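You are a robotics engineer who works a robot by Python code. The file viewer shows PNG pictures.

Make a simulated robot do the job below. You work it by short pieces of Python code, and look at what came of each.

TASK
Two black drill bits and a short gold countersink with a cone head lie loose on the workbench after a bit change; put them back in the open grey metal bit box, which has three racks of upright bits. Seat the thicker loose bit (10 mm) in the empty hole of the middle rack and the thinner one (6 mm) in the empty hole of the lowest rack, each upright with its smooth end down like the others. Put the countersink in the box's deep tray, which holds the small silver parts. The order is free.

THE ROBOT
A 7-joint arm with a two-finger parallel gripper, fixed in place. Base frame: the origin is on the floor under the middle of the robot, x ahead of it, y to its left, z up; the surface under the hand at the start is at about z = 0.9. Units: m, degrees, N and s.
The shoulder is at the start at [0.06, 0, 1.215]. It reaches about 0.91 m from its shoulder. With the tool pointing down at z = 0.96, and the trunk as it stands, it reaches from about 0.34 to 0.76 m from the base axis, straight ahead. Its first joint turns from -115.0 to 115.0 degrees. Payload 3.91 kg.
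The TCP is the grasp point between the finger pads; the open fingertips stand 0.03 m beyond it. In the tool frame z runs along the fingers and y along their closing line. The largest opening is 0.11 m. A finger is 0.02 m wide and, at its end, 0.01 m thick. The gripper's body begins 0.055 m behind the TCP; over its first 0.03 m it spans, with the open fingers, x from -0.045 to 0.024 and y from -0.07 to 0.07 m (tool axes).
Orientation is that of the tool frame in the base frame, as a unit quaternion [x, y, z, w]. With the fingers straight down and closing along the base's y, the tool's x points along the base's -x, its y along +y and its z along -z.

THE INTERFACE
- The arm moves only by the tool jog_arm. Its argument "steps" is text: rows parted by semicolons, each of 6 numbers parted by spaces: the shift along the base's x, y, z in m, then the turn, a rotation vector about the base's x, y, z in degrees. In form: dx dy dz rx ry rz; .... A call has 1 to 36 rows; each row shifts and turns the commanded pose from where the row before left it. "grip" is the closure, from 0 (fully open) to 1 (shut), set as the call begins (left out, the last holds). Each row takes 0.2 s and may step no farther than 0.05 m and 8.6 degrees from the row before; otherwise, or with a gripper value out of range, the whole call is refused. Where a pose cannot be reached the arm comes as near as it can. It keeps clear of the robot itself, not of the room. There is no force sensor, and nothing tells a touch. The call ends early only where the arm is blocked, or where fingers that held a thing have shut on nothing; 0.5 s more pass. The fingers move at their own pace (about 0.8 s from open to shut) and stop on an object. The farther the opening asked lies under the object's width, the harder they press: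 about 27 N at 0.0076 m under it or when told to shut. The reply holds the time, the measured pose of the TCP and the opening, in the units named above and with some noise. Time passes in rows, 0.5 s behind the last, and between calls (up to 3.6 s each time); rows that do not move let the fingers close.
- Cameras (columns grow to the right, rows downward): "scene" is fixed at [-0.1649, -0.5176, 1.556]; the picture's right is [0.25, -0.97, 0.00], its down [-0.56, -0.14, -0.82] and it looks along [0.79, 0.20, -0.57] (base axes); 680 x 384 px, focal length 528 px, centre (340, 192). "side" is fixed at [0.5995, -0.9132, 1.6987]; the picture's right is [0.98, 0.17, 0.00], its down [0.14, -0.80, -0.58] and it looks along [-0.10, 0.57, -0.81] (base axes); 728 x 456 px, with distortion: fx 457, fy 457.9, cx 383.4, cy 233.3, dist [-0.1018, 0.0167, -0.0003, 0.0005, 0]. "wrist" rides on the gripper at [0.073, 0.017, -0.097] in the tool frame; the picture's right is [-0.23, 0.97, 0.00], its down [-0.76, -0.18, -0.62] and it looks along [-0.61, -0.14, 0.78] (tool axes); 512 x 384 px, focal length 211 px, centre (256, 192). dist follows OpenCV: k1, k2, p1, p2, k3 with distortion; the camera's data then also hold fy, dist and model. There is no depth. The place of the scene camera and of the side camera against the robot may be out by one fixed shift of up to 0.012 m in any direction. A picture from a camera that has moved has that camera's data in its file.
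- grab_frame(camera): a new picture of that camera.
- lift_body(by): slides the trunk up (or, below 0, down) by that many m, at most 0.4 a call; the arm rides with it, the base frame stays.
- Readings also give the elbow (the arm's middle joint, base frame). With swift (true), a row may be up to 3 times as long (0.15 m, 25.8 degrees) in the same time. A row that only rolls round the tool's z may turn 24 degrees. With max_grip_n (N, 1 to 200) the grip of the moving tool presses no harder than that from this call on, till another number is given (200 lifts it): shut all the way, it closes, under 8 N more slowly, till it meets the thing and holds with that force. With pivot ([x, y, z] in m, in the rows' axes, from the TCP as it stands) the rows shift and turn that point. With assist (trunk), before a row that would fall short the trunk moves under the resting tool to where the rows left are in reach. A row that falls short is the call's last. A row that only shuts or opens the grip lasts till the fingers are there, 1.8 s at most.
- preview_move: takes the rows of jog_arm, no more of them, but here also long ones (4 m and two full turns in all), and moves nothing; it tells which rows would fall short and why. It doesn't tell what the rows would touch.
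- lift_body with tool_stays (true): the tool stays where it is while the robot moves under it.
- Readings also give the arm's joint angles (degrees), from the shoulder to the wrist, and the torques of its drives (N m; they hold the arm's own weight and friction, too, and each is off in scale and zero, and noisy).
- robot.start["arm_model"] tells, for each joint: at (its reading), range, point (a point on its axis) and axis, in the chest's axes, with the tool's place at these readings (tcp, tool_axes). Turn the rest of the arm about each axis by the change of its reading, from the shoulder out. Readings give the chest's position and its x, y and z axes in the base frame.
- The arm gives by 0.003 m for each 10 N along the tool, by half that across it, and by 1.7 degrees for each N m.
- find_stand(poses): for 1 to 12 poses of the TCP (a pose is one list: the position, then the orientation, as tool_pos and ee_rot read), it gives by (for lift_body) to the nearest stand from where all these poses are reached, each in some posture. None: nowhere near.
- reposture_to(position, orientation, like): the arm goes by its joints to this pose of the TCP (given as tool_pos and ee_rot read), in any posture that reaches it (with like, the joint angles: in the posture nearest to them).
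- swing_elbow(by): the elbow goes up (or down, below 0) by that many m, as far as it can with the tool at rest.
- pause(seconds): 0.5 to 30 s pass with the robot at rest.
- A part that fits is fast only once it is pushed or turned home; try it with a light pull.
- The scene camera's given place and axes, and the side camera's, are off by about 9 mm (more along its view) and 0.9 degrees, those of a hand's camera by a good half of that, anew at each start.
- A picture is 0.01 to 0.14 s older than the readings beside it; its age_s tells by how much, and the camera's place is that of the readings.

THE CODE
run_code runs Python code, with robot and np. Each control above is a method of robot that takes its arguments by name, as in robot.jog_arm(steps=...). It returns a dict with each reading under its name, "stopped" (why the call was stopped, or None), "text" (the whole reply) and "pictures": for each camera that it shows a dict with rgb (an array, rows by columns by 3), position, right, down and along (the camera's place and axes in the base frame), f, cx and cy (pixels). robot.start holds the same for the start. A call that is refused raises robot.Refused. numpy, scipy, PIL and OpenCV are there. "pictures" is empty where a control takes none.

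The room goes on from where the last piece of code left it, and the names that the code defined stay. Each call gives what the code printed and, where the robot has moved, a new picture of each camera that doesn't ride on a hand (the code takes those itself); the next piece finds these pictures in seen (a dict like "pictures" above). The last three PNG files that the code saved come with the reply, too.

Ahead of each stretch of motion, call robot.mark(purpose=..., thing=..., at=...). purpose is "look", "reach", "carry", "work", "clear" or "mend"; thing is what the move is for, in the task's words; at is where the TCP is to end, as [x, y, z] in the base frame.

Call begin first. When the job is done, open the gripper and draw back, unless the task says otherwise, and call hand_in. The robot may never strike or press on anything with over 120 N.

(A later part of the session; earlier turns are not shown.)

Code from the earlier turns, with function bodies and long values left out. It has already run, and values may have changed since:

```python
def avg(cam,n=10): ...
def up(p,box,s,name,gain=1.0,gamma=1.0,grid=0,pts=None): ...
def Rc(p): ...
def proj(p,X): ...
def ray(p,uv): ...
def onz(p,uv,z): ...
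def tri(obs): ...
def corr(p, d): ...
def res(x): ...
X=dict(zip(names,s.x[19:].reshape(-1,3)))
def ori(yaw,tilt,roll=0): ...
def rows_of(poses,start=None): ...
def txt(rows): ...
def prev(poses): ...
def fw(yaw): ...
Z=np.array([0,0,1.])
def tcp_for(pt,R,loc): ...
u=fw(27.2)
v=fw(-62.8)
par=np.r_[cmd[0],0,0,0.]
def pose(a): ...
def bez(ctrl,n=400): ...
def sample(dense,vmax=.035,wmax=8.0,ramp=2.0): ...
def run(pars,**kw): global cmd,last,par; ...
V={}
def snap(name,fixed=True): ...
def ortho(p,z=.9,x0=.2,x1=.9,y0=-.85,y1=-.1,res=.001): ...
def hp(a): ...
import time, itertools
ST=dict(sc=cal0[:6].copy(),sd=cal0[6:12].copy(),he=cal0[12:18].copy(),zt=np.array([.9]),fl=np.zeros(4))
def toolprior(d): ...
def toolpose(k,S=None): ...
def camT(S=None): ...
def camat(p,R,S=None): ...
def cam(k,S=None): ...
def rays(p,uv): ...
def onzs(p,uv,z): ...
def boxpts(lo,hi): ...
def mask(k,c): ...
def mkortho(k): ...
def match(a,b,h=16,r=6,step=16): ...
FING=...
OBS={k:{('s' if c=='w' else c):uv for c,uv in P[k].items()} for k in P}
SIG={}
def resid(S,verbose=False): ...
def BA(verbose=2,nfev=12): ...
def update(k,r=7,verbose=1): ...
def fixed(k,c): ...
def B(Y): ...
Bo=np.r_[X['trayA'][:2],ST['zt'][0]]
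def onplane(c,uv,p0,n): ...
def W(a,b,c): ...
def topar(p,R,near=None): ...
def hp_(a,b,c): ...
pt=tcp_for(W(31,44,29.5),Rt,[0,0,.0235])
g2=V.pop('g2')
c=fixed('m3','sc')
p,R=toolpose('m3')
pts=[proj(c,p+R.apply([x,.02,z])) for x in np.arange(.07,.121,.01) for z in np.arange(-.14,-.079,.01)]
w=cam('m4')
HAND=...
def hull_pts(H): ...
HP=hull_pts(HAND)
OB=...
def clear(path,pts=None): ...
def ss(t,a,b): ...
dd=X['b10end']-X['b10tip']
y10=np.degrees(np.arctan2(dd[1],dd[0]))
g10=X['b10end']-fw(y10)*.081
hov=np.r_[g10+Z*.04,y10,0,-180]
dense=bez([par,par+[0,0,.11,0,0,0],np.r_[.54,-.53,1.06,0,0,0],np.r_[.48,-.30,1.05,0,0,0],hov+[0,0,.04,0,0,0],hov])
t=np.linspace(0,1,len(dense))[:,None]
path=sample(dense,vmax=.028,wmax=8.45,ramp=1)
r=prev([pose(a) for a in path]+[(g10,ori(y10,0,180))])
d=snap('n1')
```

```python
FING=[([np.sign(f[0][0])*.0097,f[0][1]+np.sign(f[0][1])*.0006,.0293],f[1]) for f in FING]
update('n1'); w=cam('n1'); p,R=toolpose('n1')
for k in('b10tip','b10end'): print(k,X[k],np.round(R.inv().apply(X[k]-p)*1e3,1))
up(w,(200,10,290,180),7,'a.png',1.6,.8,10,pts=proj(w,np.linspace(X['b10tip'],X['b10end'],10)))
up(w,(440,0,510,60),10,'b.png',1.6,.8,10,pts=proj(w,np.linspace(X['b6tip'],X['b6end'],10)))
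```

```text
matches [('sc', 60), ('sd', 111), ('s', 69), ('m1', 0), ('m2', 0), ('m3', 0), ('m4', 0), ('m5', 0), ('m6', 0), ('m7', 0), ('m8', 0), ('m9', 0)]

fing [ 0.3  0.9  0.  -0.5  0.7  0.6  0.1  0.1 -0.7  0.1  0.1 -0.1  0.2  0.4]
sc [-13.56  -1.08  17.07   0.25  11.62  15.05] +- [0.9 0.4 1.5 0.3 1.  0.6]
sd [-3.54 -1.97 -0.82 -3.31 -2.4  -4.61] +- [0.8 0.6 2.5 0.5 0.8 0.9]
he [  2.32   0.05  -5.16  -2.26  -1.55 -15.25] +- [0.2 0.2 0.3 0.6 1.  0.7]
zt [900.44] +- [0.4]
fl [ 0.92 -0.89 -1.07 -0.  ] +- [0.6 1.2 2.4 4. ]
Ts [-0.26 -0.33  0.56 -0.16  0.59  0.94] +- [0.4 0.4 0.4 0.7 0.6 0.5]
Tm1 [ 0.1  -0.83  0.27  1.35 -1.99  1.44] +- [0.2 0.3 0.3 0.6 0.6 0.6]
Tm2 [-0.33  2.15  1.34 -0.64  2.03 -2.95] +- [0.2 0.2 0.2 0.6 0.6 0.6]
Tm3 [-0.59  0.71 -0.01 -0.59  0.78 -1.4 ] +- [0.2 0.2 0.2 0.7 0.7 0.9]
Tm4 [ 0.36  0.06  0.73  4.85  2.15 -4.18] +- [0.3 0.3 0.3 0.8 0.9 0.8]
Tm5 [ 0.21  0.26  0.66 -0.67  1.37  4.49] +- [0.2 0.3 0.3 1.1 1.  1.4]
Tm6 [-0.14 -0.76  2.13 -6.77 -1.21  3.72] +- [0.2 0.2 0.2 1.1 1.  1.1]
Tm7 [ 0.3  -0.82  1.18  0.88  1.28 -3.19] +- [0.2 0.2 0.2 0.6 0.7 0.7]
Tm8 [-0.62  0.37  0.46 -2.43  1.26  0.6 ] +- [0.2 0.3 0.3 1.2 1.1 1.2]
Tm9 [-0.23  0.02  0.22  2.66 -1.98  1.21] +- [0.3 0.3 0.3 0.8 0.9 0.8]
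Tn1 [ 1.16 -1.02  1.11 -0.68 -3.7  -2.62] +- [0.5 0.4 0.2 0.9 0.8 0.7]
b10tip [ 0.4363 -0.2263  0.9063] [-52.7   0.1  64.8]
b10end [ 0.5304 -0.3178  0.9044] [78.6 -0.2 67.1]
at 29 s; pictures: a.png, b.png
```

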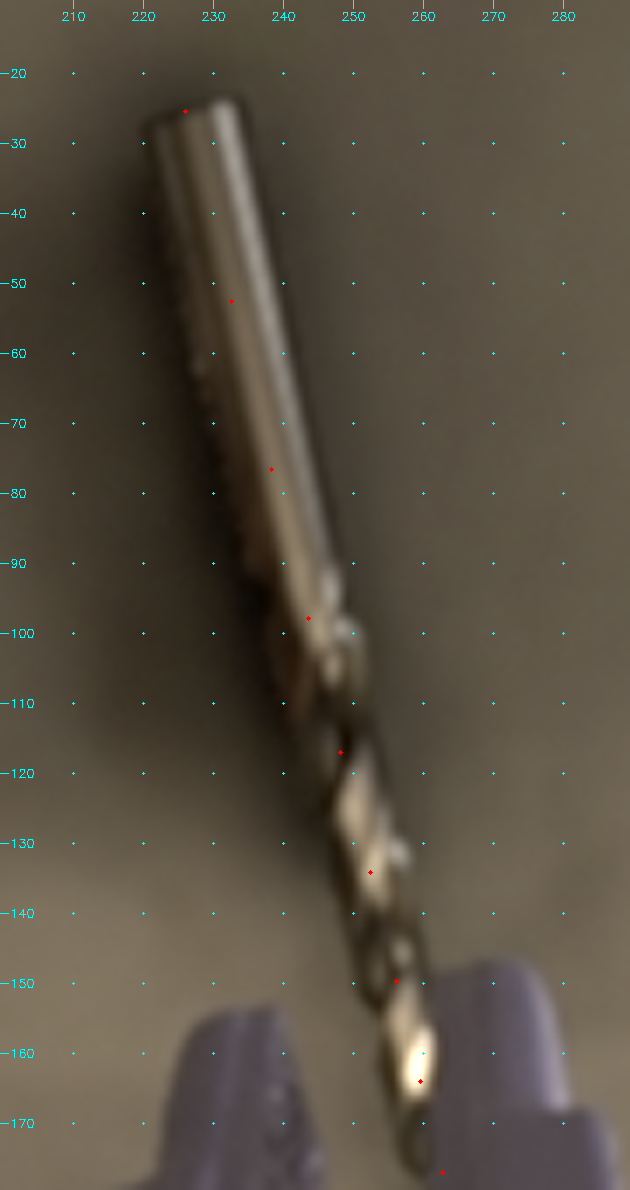

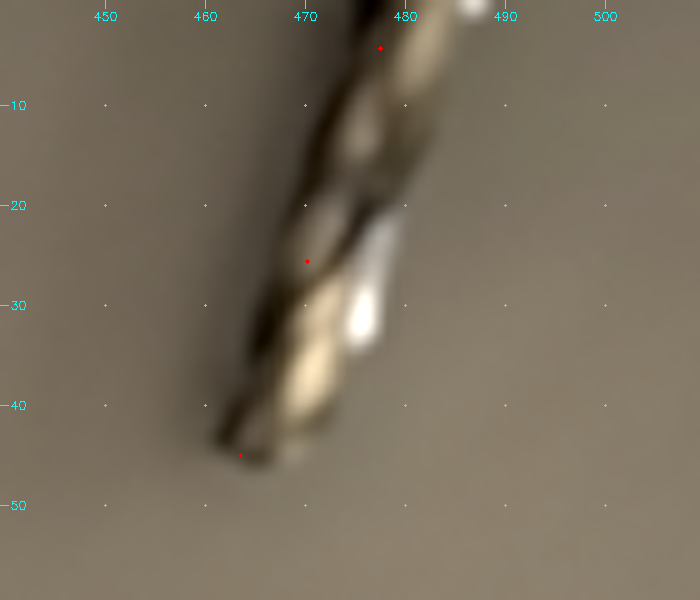

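```python
OBS['b10end']['n1']=(226.8,25.2); OBS['b6tip']['n1']=(464.3,46.3); SIG['b6tip']=1.0
g10=X['b10end']-fw(y10)*.081; g10[2]=.9302
run(sample(bez([par,np.r_[g10,y10,0,-180]]),vmax=.013),grip=.77)
d=snap('n2'); update('n2',verbose=0); w=cam('n2'); p,R=toolpose('n2')
for k in('b10tip','b10end'): print(k,X[k],np.round(R.inv().apply(X[k]-p)*1e3,1))
print('tip above bench',[round(((p+R.apply([sx,sy,.03]))[2]-ST['zt'][0])*1e3,2) for sx in(-.01,.01) for sy in(-.015,.015)])
up(w,(170,0,310,200),6,'a.png',1.8,.8,10,pts=proj(w,np.linspace(X['b10tip'],X['b10end'],10)))
```

```text
6 rows; stopped: None t 30.8 pos [0.4731, -0.2621, 0.9307] err mm [ 0.8 -0.8  0.5] deg [-0.04 -0.11 -0.08] open 0.0247
  q [49.0, 57.4, 23.6, 103.7, -44.8, 28.5, -130.4] tau [-0.44, -18.51, 2.07, -4.17, 0.05, -0.11, 0.02] elbow [0.3005, -0.2517, 1.3967] chest [-0.0001, 0.0, 1.2145] []
  cam in tool cmd [ 74.33  18.34 -97.9 ] [-0.6052 -0.1435  0.783 ] [-0.2297  0.9732  0.0008]
  cam in tool read [ 73.43  18.14 -97.28] [-0.6069 -0.1421  0.782 ] [-0.2283  0.9735 -0.0004]
matches [('sc', 41), ('sd', 57), ('s', 46), ('m1', 0), ('m2', 0), ('m3', 0), ('m4', 0), ('m5', 0), ('m6', 0), ('m7', 0), ('m8', 0), ('m9', 0), ('n1', 72)]
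sc [-13.57  -1.09  17.19   0.24  11.58  15.03] +- [0.8 0.4 1.5 0.3 0.9 0.6]
sd [-3.78 -2.06 -0.28 -3.34 -2.22 -4.71] +- [0.8 0.6 2.5 0.5 0.8 0.8]
he [  2.3    0.02  -5.2   -2.4   -1.51 -15.31] +- [0.2 0.2 0.3 0.6 0.9 0.7]
zt [900.5] +- [0.4]
fl [ 0.88 -0.94 -1.5   0.  ] +- [0.6 1.2 2.4 4. ]
Ts [-0.29 -0.31  0.5  -0.18  0.7   0.93] +- [0.4 0.4 0.4 0.7 0.6 0.5]
Tm1 [ 0.09 -0.84  0.26  1.47 -1.99  1.43] +- [0.2 0.3 0.3 0.6 0.6 0.5]
Tm2 [-0.34  2.14  1.37 -0.5   2.01 -2.95] +- [0.2 0.2 0.2 0.6 0.6 0.6]
Tm3 [-0.6   0.7   0.02 -0.45  0.76 -1.39] +- [0.2 0.2 0.2 0.7 0.7 0.9]
Tm4 [ 0.34  0.07  0.76  4.93  2.16 -4.15] +- [0.3 0.3 0.3 0.8 0.9 0.8]
Tm5 [ 0.2   0.26  0.69 -0.64  1.39  4.5 ] +- [0.2 0.3 0.3 1.1 1.  1.4]
Tm6 [-0.14 -0.74  2.17 -6.68 -1.22  3.72] +- [0.2 0.2 0.2 1.1 1.  1.1]
Tm7 [ 0.29 -0.81  1.21  1.01  1.29 -3.2 ] +- [0.2 0.2 0.2 0.6 0.7 0.7]
Tm8 [-0.64  0.38  0.51 -2.38  1.23  0.58] +- [0.2 0.3 0.2 1.2 1.1 1.2]
Tm9 [-0.25  0.03  0.25  2.74 -1.97  1.23] +- [0.3 0.3 0.3 0.8 0.9 0.8]
Tn1 [ 1.06 -1.03  1.13 -0.74 -3.86 -2.66] +- [0.4 0.3 0.2 0.8 0.8 0.6]
Tn2 [ 0.59 -1.06  0.35 -0.1  -1.08 -1.48] +- [0.4 0.3 0.2 0.9 0.9 0.7]
b10tip [ 0.4363 -0.2263  0.9063] [-51.4  -0.2  24.2]
b10end [ 0.5304 -0.3178  0.9044] [79.8 -0.5 26.2]
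tip above bench [np.float64(0.05), np.float64(0.03), np.float64(0.07), np.float64(0.05)]
at 31 s; pictures: scene, side, a.png
```

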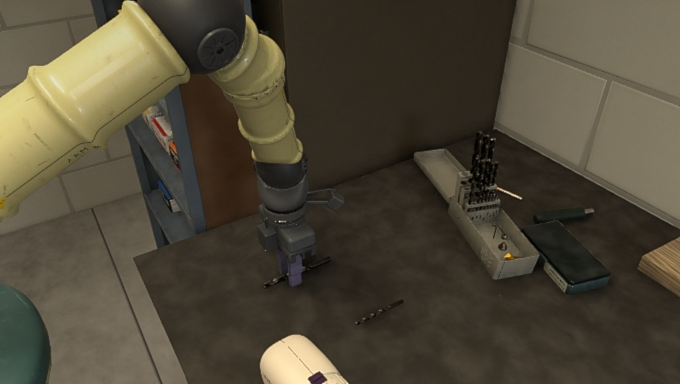

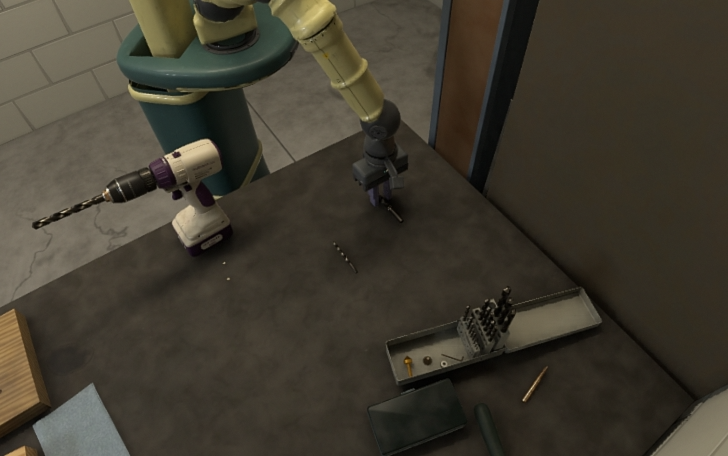

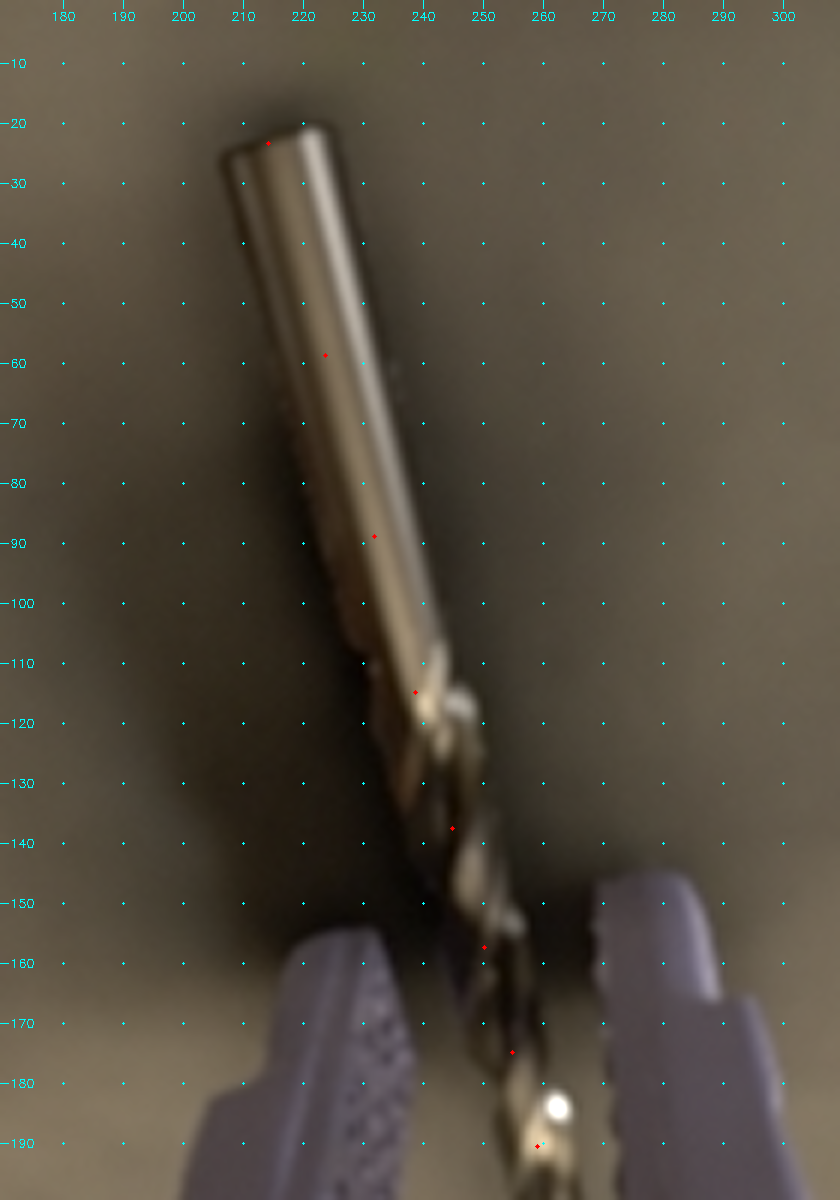

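```python
run([par],grip=1.0,max_grip_n=18)
d=snap('g3',False); g3=V.pop('g3'); up(g3['w'],(170,0,310,200),5,'a.png',1.8,.8,10)
Ri=ori(-55,90); E10=np.array([.080,0,.025])
pre=np.r_[tcp_for(X['h10']+Z*.008-v*.014,Ri,E10),-55,90,0]
dense=bez([par,par+[0,0,.13,0,0,0],np.r_[.50,-.29,1.08,0,0,0],pre+np.r_[-v*.16+Z*.03,0,0,0],pre+np.r_[-v*.05+Z*.01,0,0,0],pre]); t=np.linspace(0,1,len(dense))[:,None]
dense[:,3:]=par[3:]+(pre[3:]-par[3:])*ss(t,.02,.88)
path=sample(dense,vmax=.025,wmax=8.45,ramp=1.5); print(len(path),np.round(path,3))
BIT10=np.array([[x,0,.025] for x in np.linspace(-.053,.08,30)])
print(clear(path[1:]),clear(path[1:],BIT10))
r=prev([pose(a) for a in path]+[pose(pre+np.r_[v*.014-Z*.055,0,0,0])])
```

```text
1 rows; stopped: None t 31.8 pos [0.4726, -0.2617, 0.9309] err mm [ 0.3 -0.4  0.7] deg [-0.19 -0.17 -0.08] open 0.0092
  q [48.9, 57.3, 23.5, 103.9, -44.9, 28.4, -130.3] tau [-0.34, -18.07, 2.47, -4.96, 0.13, -0.19, -0.04] elbow [0.2989, -0.2521, 1.3982] chest [-0.0002, 0.0001, 1.2145] []
  cam in tool cmd [ 72.92  18.04 -97.5 ] [-0.6047 -0.144   0.7833] [-0.2288  0.9734  0.0024]
  cam in tool read [ 72.91  17.88 -96.47] [-0.6084 -0.1435  0.7805] [-0.2275  0.9737  0.0017]
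31 [[   0.472   -0.261    0.94   -44.226    0.    -180.   ]
 [   0.473   -0.262    0.96   -44.264    0.313 -179.373]
 [   0.475   -0.264    0.984  -44.471    2.045 -175.911]
 [   0.479   -0.268    1.004  -44.83     5.038 -169.923]
 [   0.484   -0.272    1.018  -45.238    8.452 -163.096]
 [   0.488   -0.276    1.029  -45.658   11.961 -156.078]
 [   0.493   -0.281    1.037  -46.082   15.5   -149.001]
 [   0.498   -0.286    1.044  -46.507   19.052 -141.897]
 [   0.504   -0.291    1.05   -46.933   22.612 -134.777]
 [   0.509   -0.297    1.055  -47.36    26.178 -127.645]
 [   0.515   -0.302    1.06   -47.788   29.749 -120.503]
 [   0.521   -0.308    1.064  -48.216   33.325 -113.35 ]
 [   0.527   -0.314    1.067  -48.644   36.906 -106.188]
 [   0.533   -0.32     1.07   -49.074   40.492  -99.016]
 [   0.54    -0.327    1.072  -49.503   44.083  -91.834]
 [   0.546   -0.334    1.075  -49.934   47.679  -84.642]
 [   0.553   -0.341    1.077  -50.365   51.28   -77.44 ]
 [   0.56    -0.348    1.078  -50.797   54.886  -70.229]
 [   0.567   -0.356    1.08   -51.229   58.495  -63.009]
 [   0.574   -0.364    1.081  -51.661   62.109  -55.783]
 [   0.582   -0.373    1.082  -52.094   65.724  -48.553]
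 [   0.589   -0.382    1.082  -52.527   69.338  -41.324]
 [   0.598   -0.392    1.083  -52.959   72.947  -34.106]
 [   0.606   -0.403    1.083  -53.389   76.542  -26.916]
 [   0.615   -0.415    1.082  -53.816   80.106  -19.788]
 [   0.625   -0.429    1.081  -54.233   83.595  -12.81 ]
 [   0.636   -0.445    1.08   -54.626   86.872   -6.257]
 [   0.649   -0.464    1.077  -54.928   89.396   -1.208]
 [   0.661   -0.486    1.074  -55.      90.       0.   ]
 [   0.67    -0.503    1.07   -55.      90.       0.   ]
 [   0.675   -0.511    1.068  -55.      90.       0.   ]]
{'tray': (116.7, 29), 'low': (46.7, 29), 'mid': (3.8, 29), 'high': (4.2, 29), 'table': (30.1, 0), 'drill': (145.7, 12), 'cab': (104.4, 21)} {'tray': (46.8, 29), 'low': (15.9, 29), 'mid': (6.5, 29), 'high': (14.0, 29), 'table': (34.9, 0), 'drill': (205.6, 0), 'cab': (144.3, 12)}
every row is in reach
at 32 s; pictures: scene, side, a.png
```

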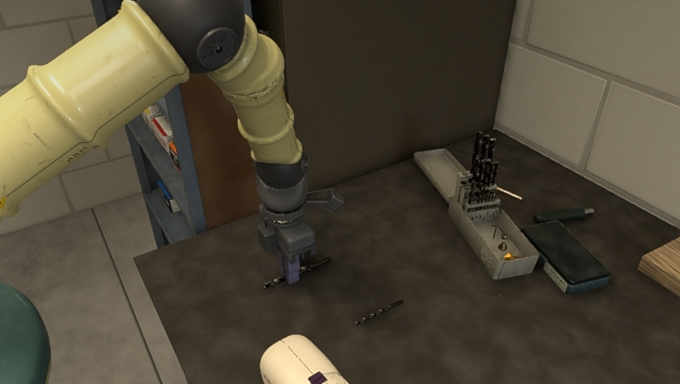

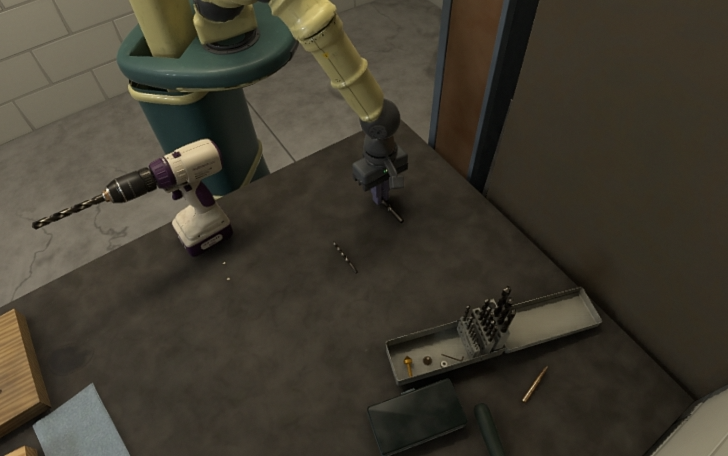

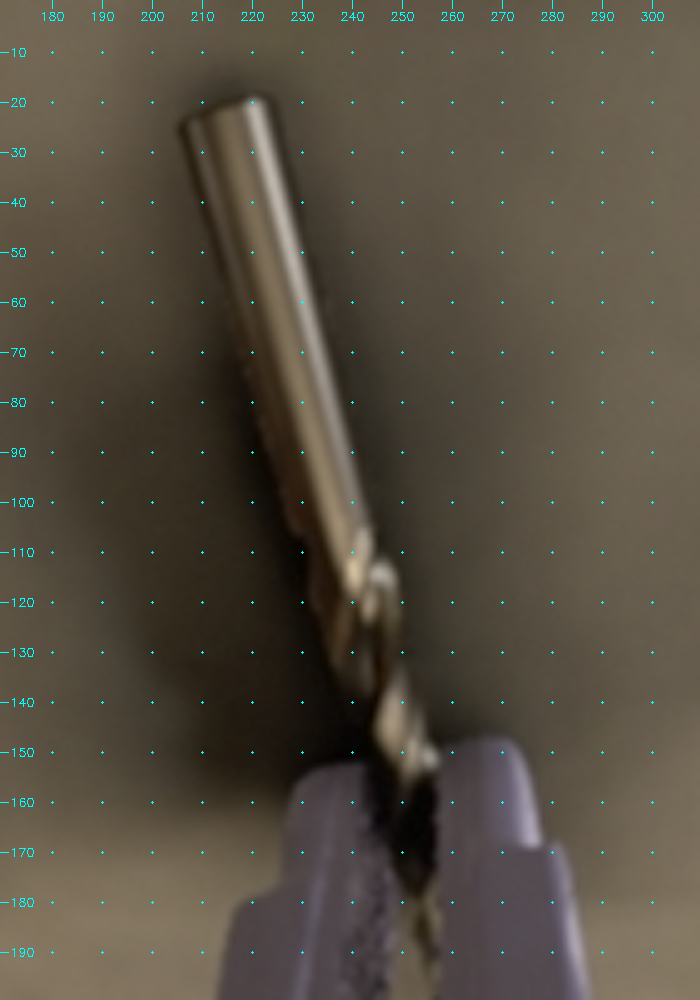

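```python
E10=np.array([.0807,0,.025])
pre=np.r_[tcp_for(X['h10']+Z*.004-v*.035,Ri,E10),-55,90,0]
dense=bez([par,par+[0,0,.13,0,0,0],np.r_[.50,-.29,1.08,0,0,0],pre+np.r_[-v*.15+Z*.02,0,0,0],pre+np.r_[-v*.05+Z*.005,0,0,0],pre]); t=np.linspace(0,1,len(dense))[:,None]
dense[:,3:]=par[3:]+(pre[3:]-par[3:])*ss(t,.02,.93)
path=sample(dense,vmax=.025,wmax=8.45,ramp=1.5)
r=prev([pose(a) for a in path]+[pose(pre+np.r_[v*.035-Z*.05,0,0,0])]); assert 'every row' in r['text']
robot.mark(purpose='carry',thing='thicker loose bit (10 mm)',at=list(map(float,tcp_for(X['h10']-Z*.045,Ri,E10))))
run(path)
d=snap('n3'); up(d['w'],(0,0,512,384),2,'c.png',1.2,.9)
up(d['sc'],(410,110,510,220),9,'a.png',1.6,.8,10)
up(d['sd'],(430,250,530,350),10,'b.png',1.6,.8,10)
```

```text
every row is in reach
30 rows; stopped: None t 38.3 pos [0.6665, -0.4942, 1.0656] err mm [ 1.5 -1.5  0.5] deg [-0.25  0.04  0.17] open 0.0092
  q [26.3, 72.5, -13.5, 74.2, 29.8, -54.5, -4.5] tau [-0.43, -23.67, -2.05, -7.84, -0.05, -1.2, -0.02] elbow [0.3978, -0.1747, 1.2987] chest [-0.0, -0.0001, 1.2147] []
  cam in tool cmd [ 71.34  16.71 -95.92] [-0.6084 -0.1386  0.7814] [-0.2261  0.9741 -0.0032]
  cam in tool read [ 71.43  16.9  -98.21] [-0.6054 -0.1427  0.783 ] [-0.2291  0.9734  0.0004]
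at 38 s; pictures: scene, side, c.png, a.png, b.png
```

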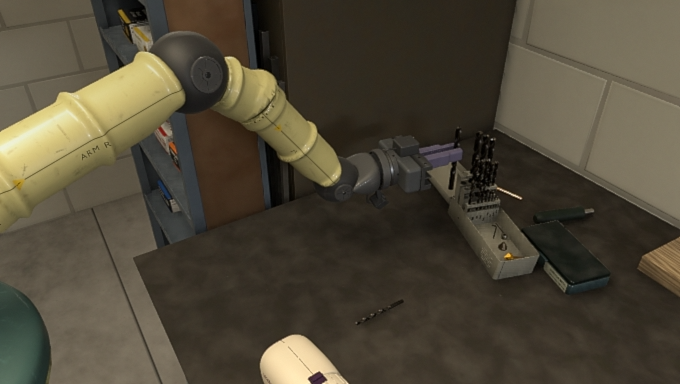

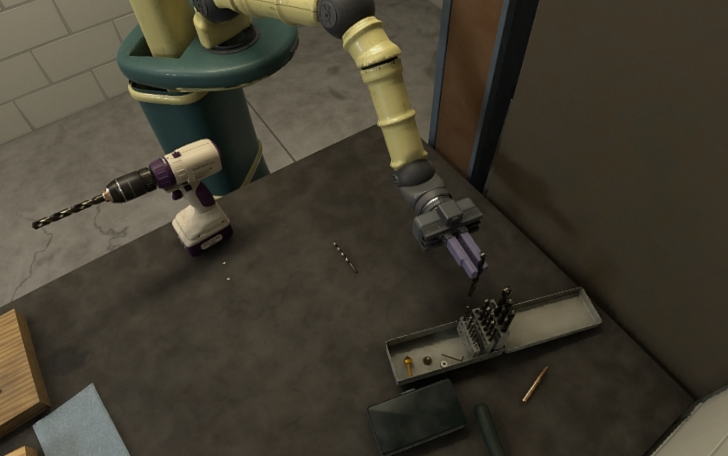

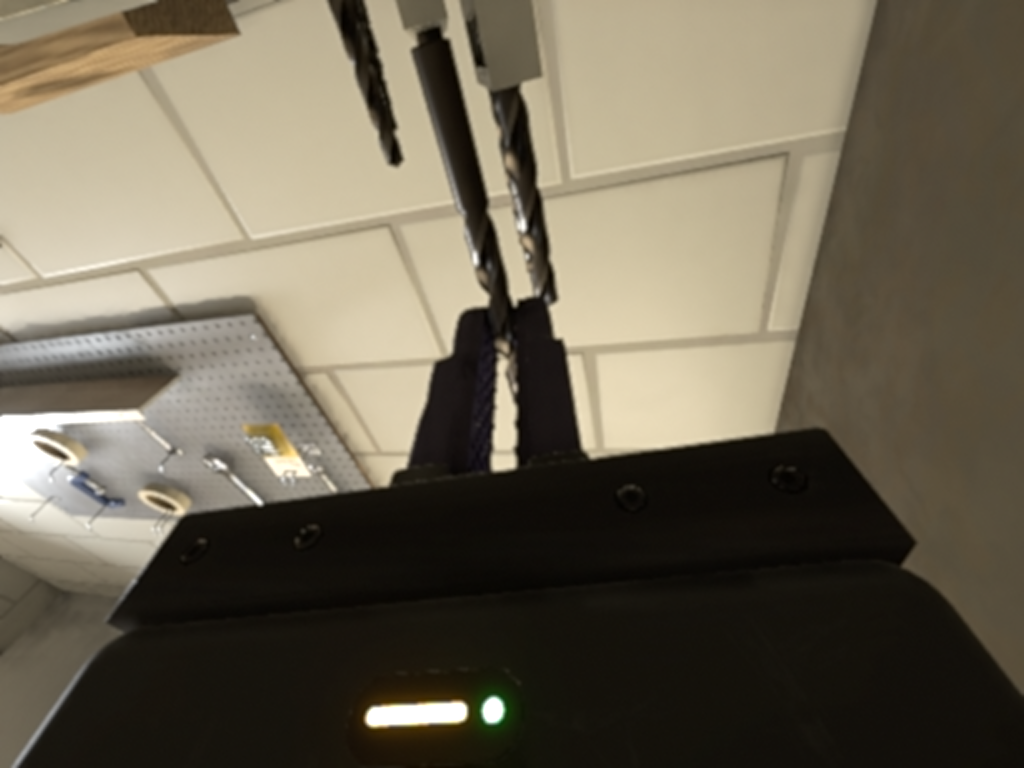

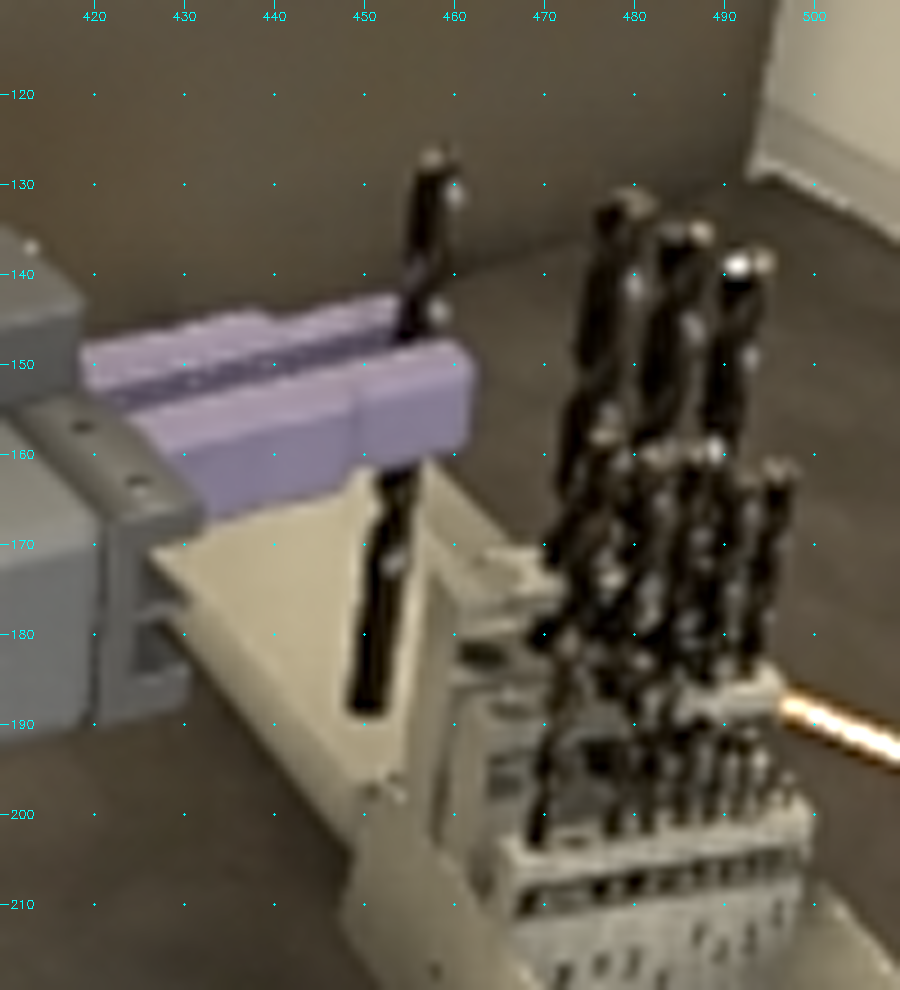

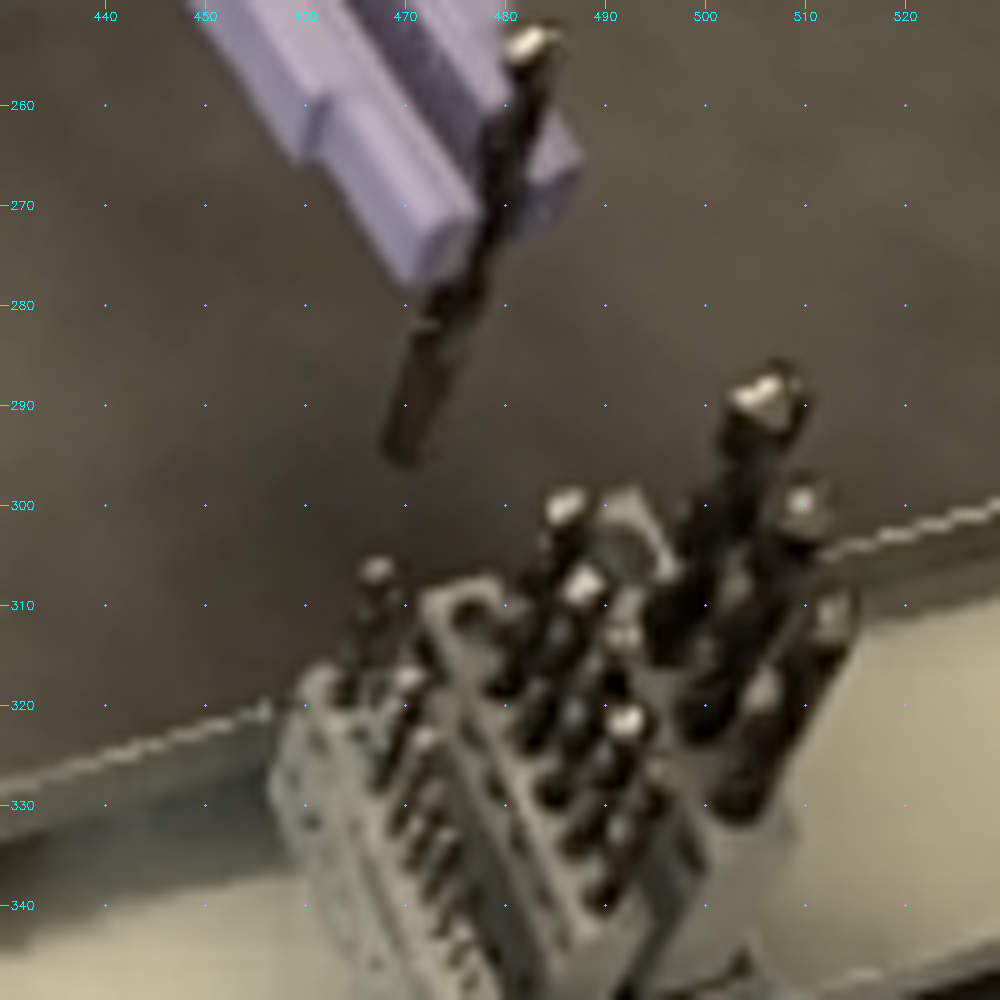

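```python
def init(k):
    (p1,R1),(p2,R2),(p0,R_)=toolprior(V[k]); ST['T'+k]=np.r_[(p1+p2)/2-p0,((R1*R_.inv()).as_rotvec()+(R2*R_.inv()).as_rotvec())/2]
init('n3'); w=cam('n3'); resid(ST,1)
up(w,(150,0,290,110),9,'a.png',1.2,.8,10,pts=[proj(w,X[k]) for k in('h10','h13','top65')]+list(proj(camT(),np.array([[x,0,.025] for x in np.linspace(0,.0807,9)]))))
up(cam('m4'),(440,75,512,140),16,'b.png',1.3,.9,5,pts=[proj(cam('m4'),X['h10']+fw(a)*.0055) for a in range(0,360,20)])
up(cam('sd'),(455,298,500,335),26,'c.png',1.6,.8,5,pts=[proj(cam('sd'),X['h10']+fw(a)*.0055) for a in range(0,360,20)]+[proj(cam('sd'),X['h6']+fw(a)*.0035) for a in range(0,360,20)])
```

```text
fing [ 0.3  0.9  0.  -0.5  0.8  0.6  0.1  0.1 -0.7  0.1  0.1 -0.1  0.3  0.4]
at 38 s; pictures: a.png, b.png, c.png
```

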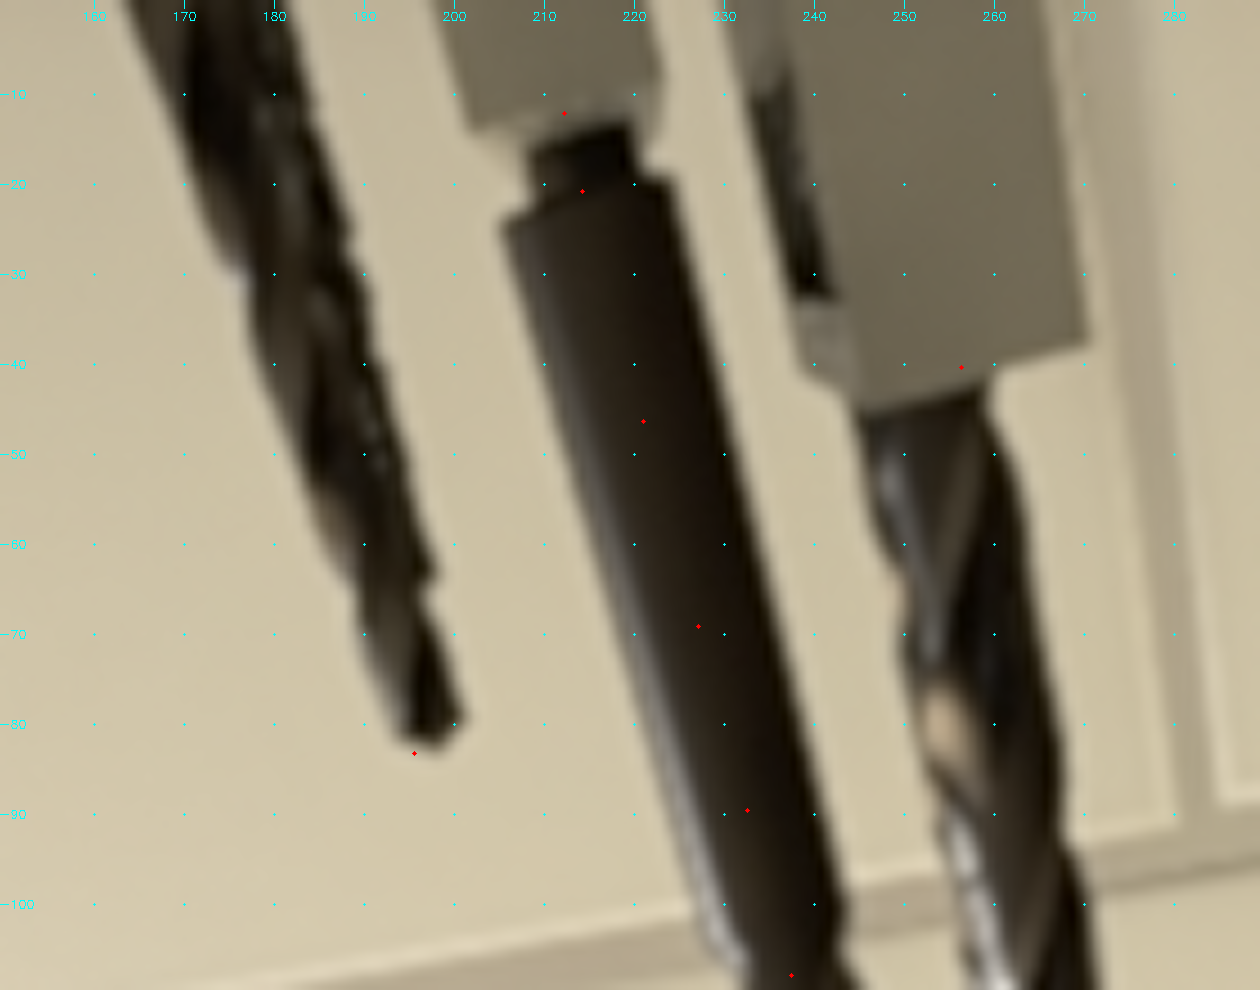

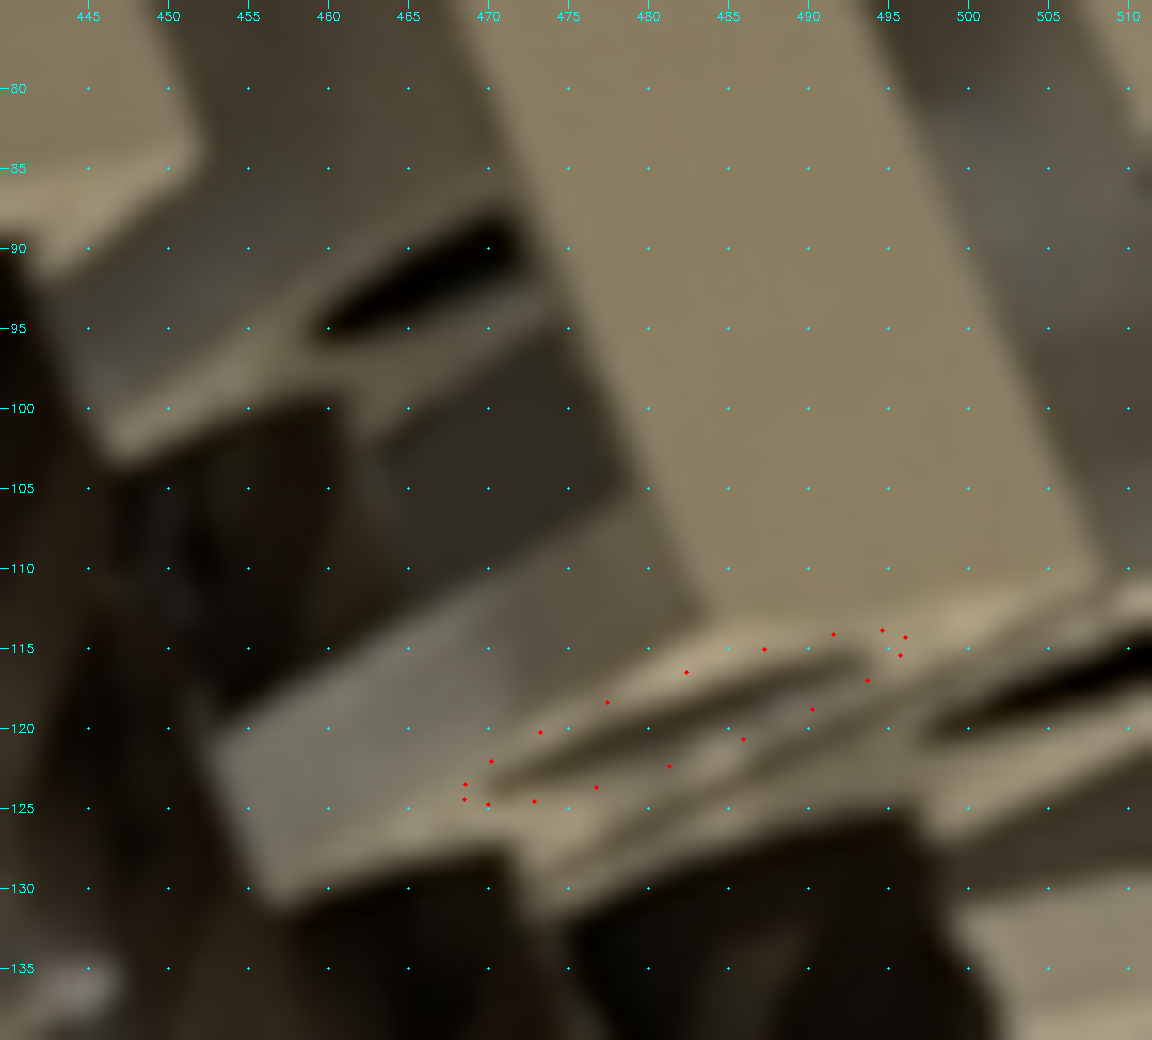

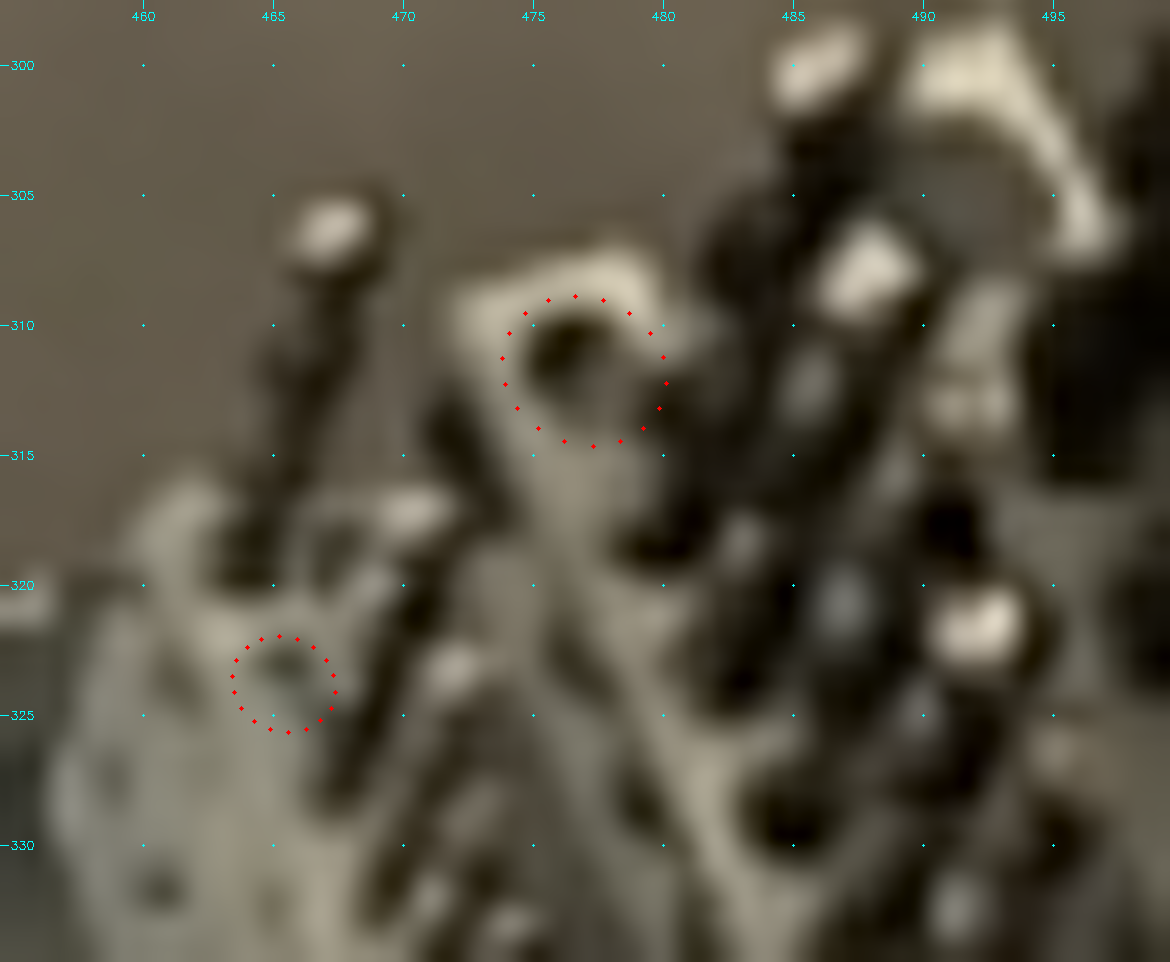

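```python
from scipy.ndimage import map_coordinates, gaussian_filter1d
def lin(c): return ((c['flt']/255)**2.2).mean(2)
def findedge(c,A,Bp,sign=0,rng=2.5,hw=1.8,step=2.0):
    a,b=proj(c,A),proj(c,Bp); L=np.linalg.norm(b-a); t=(b-a)/L; n=np.array([t[1],-t[0]]); I=lin(c)
    base=a+np.arange(0,L+.01,step)[:,None]*t; H_,W_=I.shape
    base=base[(base[:,0]>3)&(base[:,0]<W_-4)&(base[:,1]>1.2)&(base[:,1]<H_-4)]
    if len(base)<2: return None
    s=np.arange(-6,6.01,.1); Q=base[:,None]+s[None,:,None]*n
    pr=map_coordinates(I,[Q[...,1],Q[...,0]],order=3,mode='nearest'); g=np.gradient(pr,axis=1); gm=g.mean(0)
    sc_=np.where(abs(s)<=rng,abs(gm) if sign==0 else gm*sign,-1); i=sc_.argmax(); g=g*np.sign(gm[i]); out=[]
    for j in range(len(base)):
        x=s[i]
        for it in range(12):
            wg=np.maximum(g[j],0)*np.exp(-.5*((s-x)/(hw*.6))**2); x=(wg*s).sum()/(wg.sum()+1e-12)
        out.append(base[j]+x*n)
    return np.array(out)
# rack: yaw, (u,halfw,z)x3, v0, v1, v10, v6
ST['rk']=np.array([np.radians(26.4),.1423,.0052,.9603,.164,.007,.9804,.1866,.0086,.9992,.0008,.071,.0078,.0156]); RK0=ST['rk'].copy()
def RW(a,b,z,S=None):
    y=(S or ST)['rk'][0]; return np.array([Bo[0]+a*np.cos(y)+b*np.sin(y),Bo[1]+a*np.sin(y)-b*np.cos(y),z])
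def hole(n,S=None):
    r=(S or ST)['rk']; return RW(r[4],r[12],r[6],S) if n==10 else RW(r[1],r[13],r[3],S)
def rline(e,S=None):
    r=(S or ST)['rk']; i,kind,a,b=e; uc,hw,z=r[1+3*i:4+3*i]; v0,v1=r[10:12]
    if kind=='L': return RW(uc-hw,v0,z-a,S),RW(uc-hw,v0,z-b,S)
    if kind=='R': return RW(uc+hw,v0,z-a,S),RW(uc+hw,v0,z-b,S)
    if kind=='F': return RW(uc-hw,v1,z-a,S),RW(uc-hw,v1,z-b,S)
    if kind=='T': return RW(uc+hw*a,v0,z,S),RW(uc+hw*b,v0,z,S)
    if kind=='V': return RW(uc-hw,v0+a,z,S),RW(uc-hw,v0+b,z,S)
ED={}
def addedges(k,es,rng=2.5):
    c=cam(k); ED[k]=[]
    for e in es:
        q=findedge(c,*rline(e),rng=rng)
        if q is not None: ED[k].append((e,q))
def lineres(c,A,Bp,q):
    a,b=proj(c,np.array([A,Bp])); t=(b-a)/np.linalg.norm(b-a); return (q-a)@np.array([t[1],-t[0]])
HO={10:dict(m4=(482,119.65),sd=(476.9,311.8),sc=(466.3,188.4),m1=(361.4,193.3)),6:dict(m4=(423,101.9),m9=(443.8,106.2),sd=(465.5,323.7),sc=(473.4,203))}
for k in('h10','h6','h10b','h6b'): OBS.pop(k,None)
resid0=resid
def resid(S,verbose=False):
    r=[resid0(S,verbose),(S['rk']-RK0)/np.r_[.003,np.ones(13)*.003]]
    for k,es in ED.items():
        c=cam(k,S)
        for e,q in es:
            x=lineres(c,*rline(e,S),q); r.append(x/(.15*np.sqrt(len(x))))
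            if verbose and k in SHOW: print(k,e[:2],len(x),'%.2f %.2f'%(x.mean(),x.std()),end=' | ')
    for n,o in HO.items():
        for k,uv in o.items():
            x=proj(cam(k,S),hole(n,S))-uv; r.append(x/.25)
            if verbose: print('hole',n,k,np.round(x,2),end=' | ')
    return np.concatenate(r)
Eside=[(0,'R',.002,.009),(0,'T',-.7,.7),(1,'L',.008,.028),(1,'R',.002,.028),(1,'T',-.8,.7),(2,'L',.03,.046),(0,'V',.004,.06),(1,'V',.003,.018)]
addedges('m4',Eside); addedges('m9',Eside)
Efront=[(1,'L',.0012,.02),(1,'R',.0012,.02),(2,'R',.0015,.035),(2,'T',.35,.85),(2,'F',.0015,.035)]
addedges('n3',Efront); SHOW=['m4','m9','n3']
BA(1)
up(cam('m4'),(380,40,512,145),9,'a.png',1.3,.8,10,pts=np.vstack([q for e,q in ED['m4']]))
up(cam('n3'),(180,0,290,60),10,'b.png',1.2,.8,10,pts=np.vstack([q for e,q in ED['n3']]))
```

```text
fing [ 0.3  1.   0.  -0.5  0.8  0.6  0.1  0.1 -0.7  0.1  0.1 -0.1  0.3  0.4]
m4 (0, 'R') 6 0.01 0.06 | m4 (0, 'T') 7 -0.25 0.78 | m4 (1, 'L') 17 0.03 0.13 | m4 (1, 'R') 23 -0.13 0.06 | m4 (1, 'T') 10 -0.76 0.84 | m4 (2, 'L') 8 0.03 0.09 | m4 (0, 'V') 35 0.32 0.82 | m4 (1, 'V') 14 -0.35 1.67 | m9 (0, 'R') 7 -0.07 0.06 | m9 (0, 'T') 8 -0.51 0.91 | m9 (1, 'L') 19 -0.00 0.17 | m9 (0, 'V') 39 0.08 0.97 | m9 (1, 'V') 16 0.22 1.13 | n3 (1, 'L') 6 -0.08 0.02 | n3 (1, 'R') 2 0.11 0.05 | n3 (2, 'R') 17 0.00 0.08 | n3 (2, 'T') 4 0.00 0.03 | n3 (2, 'F') 20 -0.04 0.07 | hole 10 m4 [0.34 2.4 ] | hole 10 sd [ 0.06 -0.1 ] | hole 10 sc [ 0.16 -0.28] | hole 10 m1 [-0.03  0.6 ] | hole 6 m4 [0.4  3.48] | hole 6 m9 [1.02 3.41] | hole 6 sd [-0.1  -0.04] | hole 6 sc [ 0.47 -0.59] | sc [-13.46  -1.12  17.29   0.27  11.37  14.86] +- [0.8 0.4 1.4 0.3 0.9 0.5]
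sd [-3.57 -2.2  -0.01 -3.41 -2.41 -4.95] +- [0.7 0.6 2.4 0.5 0.8 0.8]
he [  2.28   0.01  -5.21  -2.49  -1.31 -15.68] +- [0.2 0.2 0.3 0.6 0.9 0.7]
zt [900.56] +- [0.4]
fl [ 0.92 -1.06 -1.8   0.  ] +- [0.6 1.2 2.4 4. ]
Ts [-0.34 -0.24  0.56 -0.08  0.73  0.8 ] +- [0.4 0.4 0.4 0.7 0.6 0.5]
Tm1 [ 0.11 -0.79  0.31  1.62 -2.17  1.35] +- [0.2 0.3 0.2 0.6 0.6 0.5]
Tm2 [-0.28  2.18  1.42 -0.39  1.77 -3.01] +- [0.2 0.2 0.2 0.6 0.6 0.6]
Tm3 [-0.53  0.74  0.08 -0.34  0.55 -1.46] +- [0.2 0.2 0.2 0.7 0.7 0.8]
Tm4 [ 0.37 -0.03  0.42  4.25  2.72 -3.8 ] +- [0.3 0.3 0.2 0.7 0.8 0.8]
Tm5 [ 0.29  0.27  0.68 -0.55  1.37  4.54] +- [0.2 0.3 0.3 1.1 1.  1.4]
Tm6 [-0.05 -0.68  2.22 -6.46 -1.41  3.68] +- [0.2 0.2 0.2 1.1 1.  1.1]
Tm7 [ 0.37 -0.75  1.25  1.13  1.13 -3.27] +- [0.2 0.2 0.2 0.6 0.7 0.7]
Tm8 [-0.55  0.44  0.56 -2.25  1.07  0.5 ] +- [0.2 0.3 0.2 1.2 1.1 1.2]
Tm9 [-0.24 -0.15 -0.08  2.09 -1.55  1.39] +- [0.3 0.3 0.2 0.7 0.9 0.8]
Tn1 [ 1.05 -0.97  1.18 -0.81 -3.82 -2.78] +- [0.4 0.3 0.2 0.8 0.8 0.6]
Tn2 [ 0.58 -1.    0.41 -0.18 -1.03 -1.59] +- [0.3 0.3 0.2 0.9 0.9 0.7]
Tn3 [ 0.36 -0.9   0.74 -2.2   0.51  2.14] +- [0.4 0.6 0.7 1.7 1.3 1.4]
rk [470.67 141.65   5.02 962.1  163.36   6.43 981.45 185.23   7.9  999.03   1.27  69.93   8.89  16.58] +- [3.8 0.3 0.1 0.4 0.4 0.  0.4 0.4 0.1 0.7 0.7 3.  0.7 0.7]
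at 38 s; pictures: a.png, b.png
```

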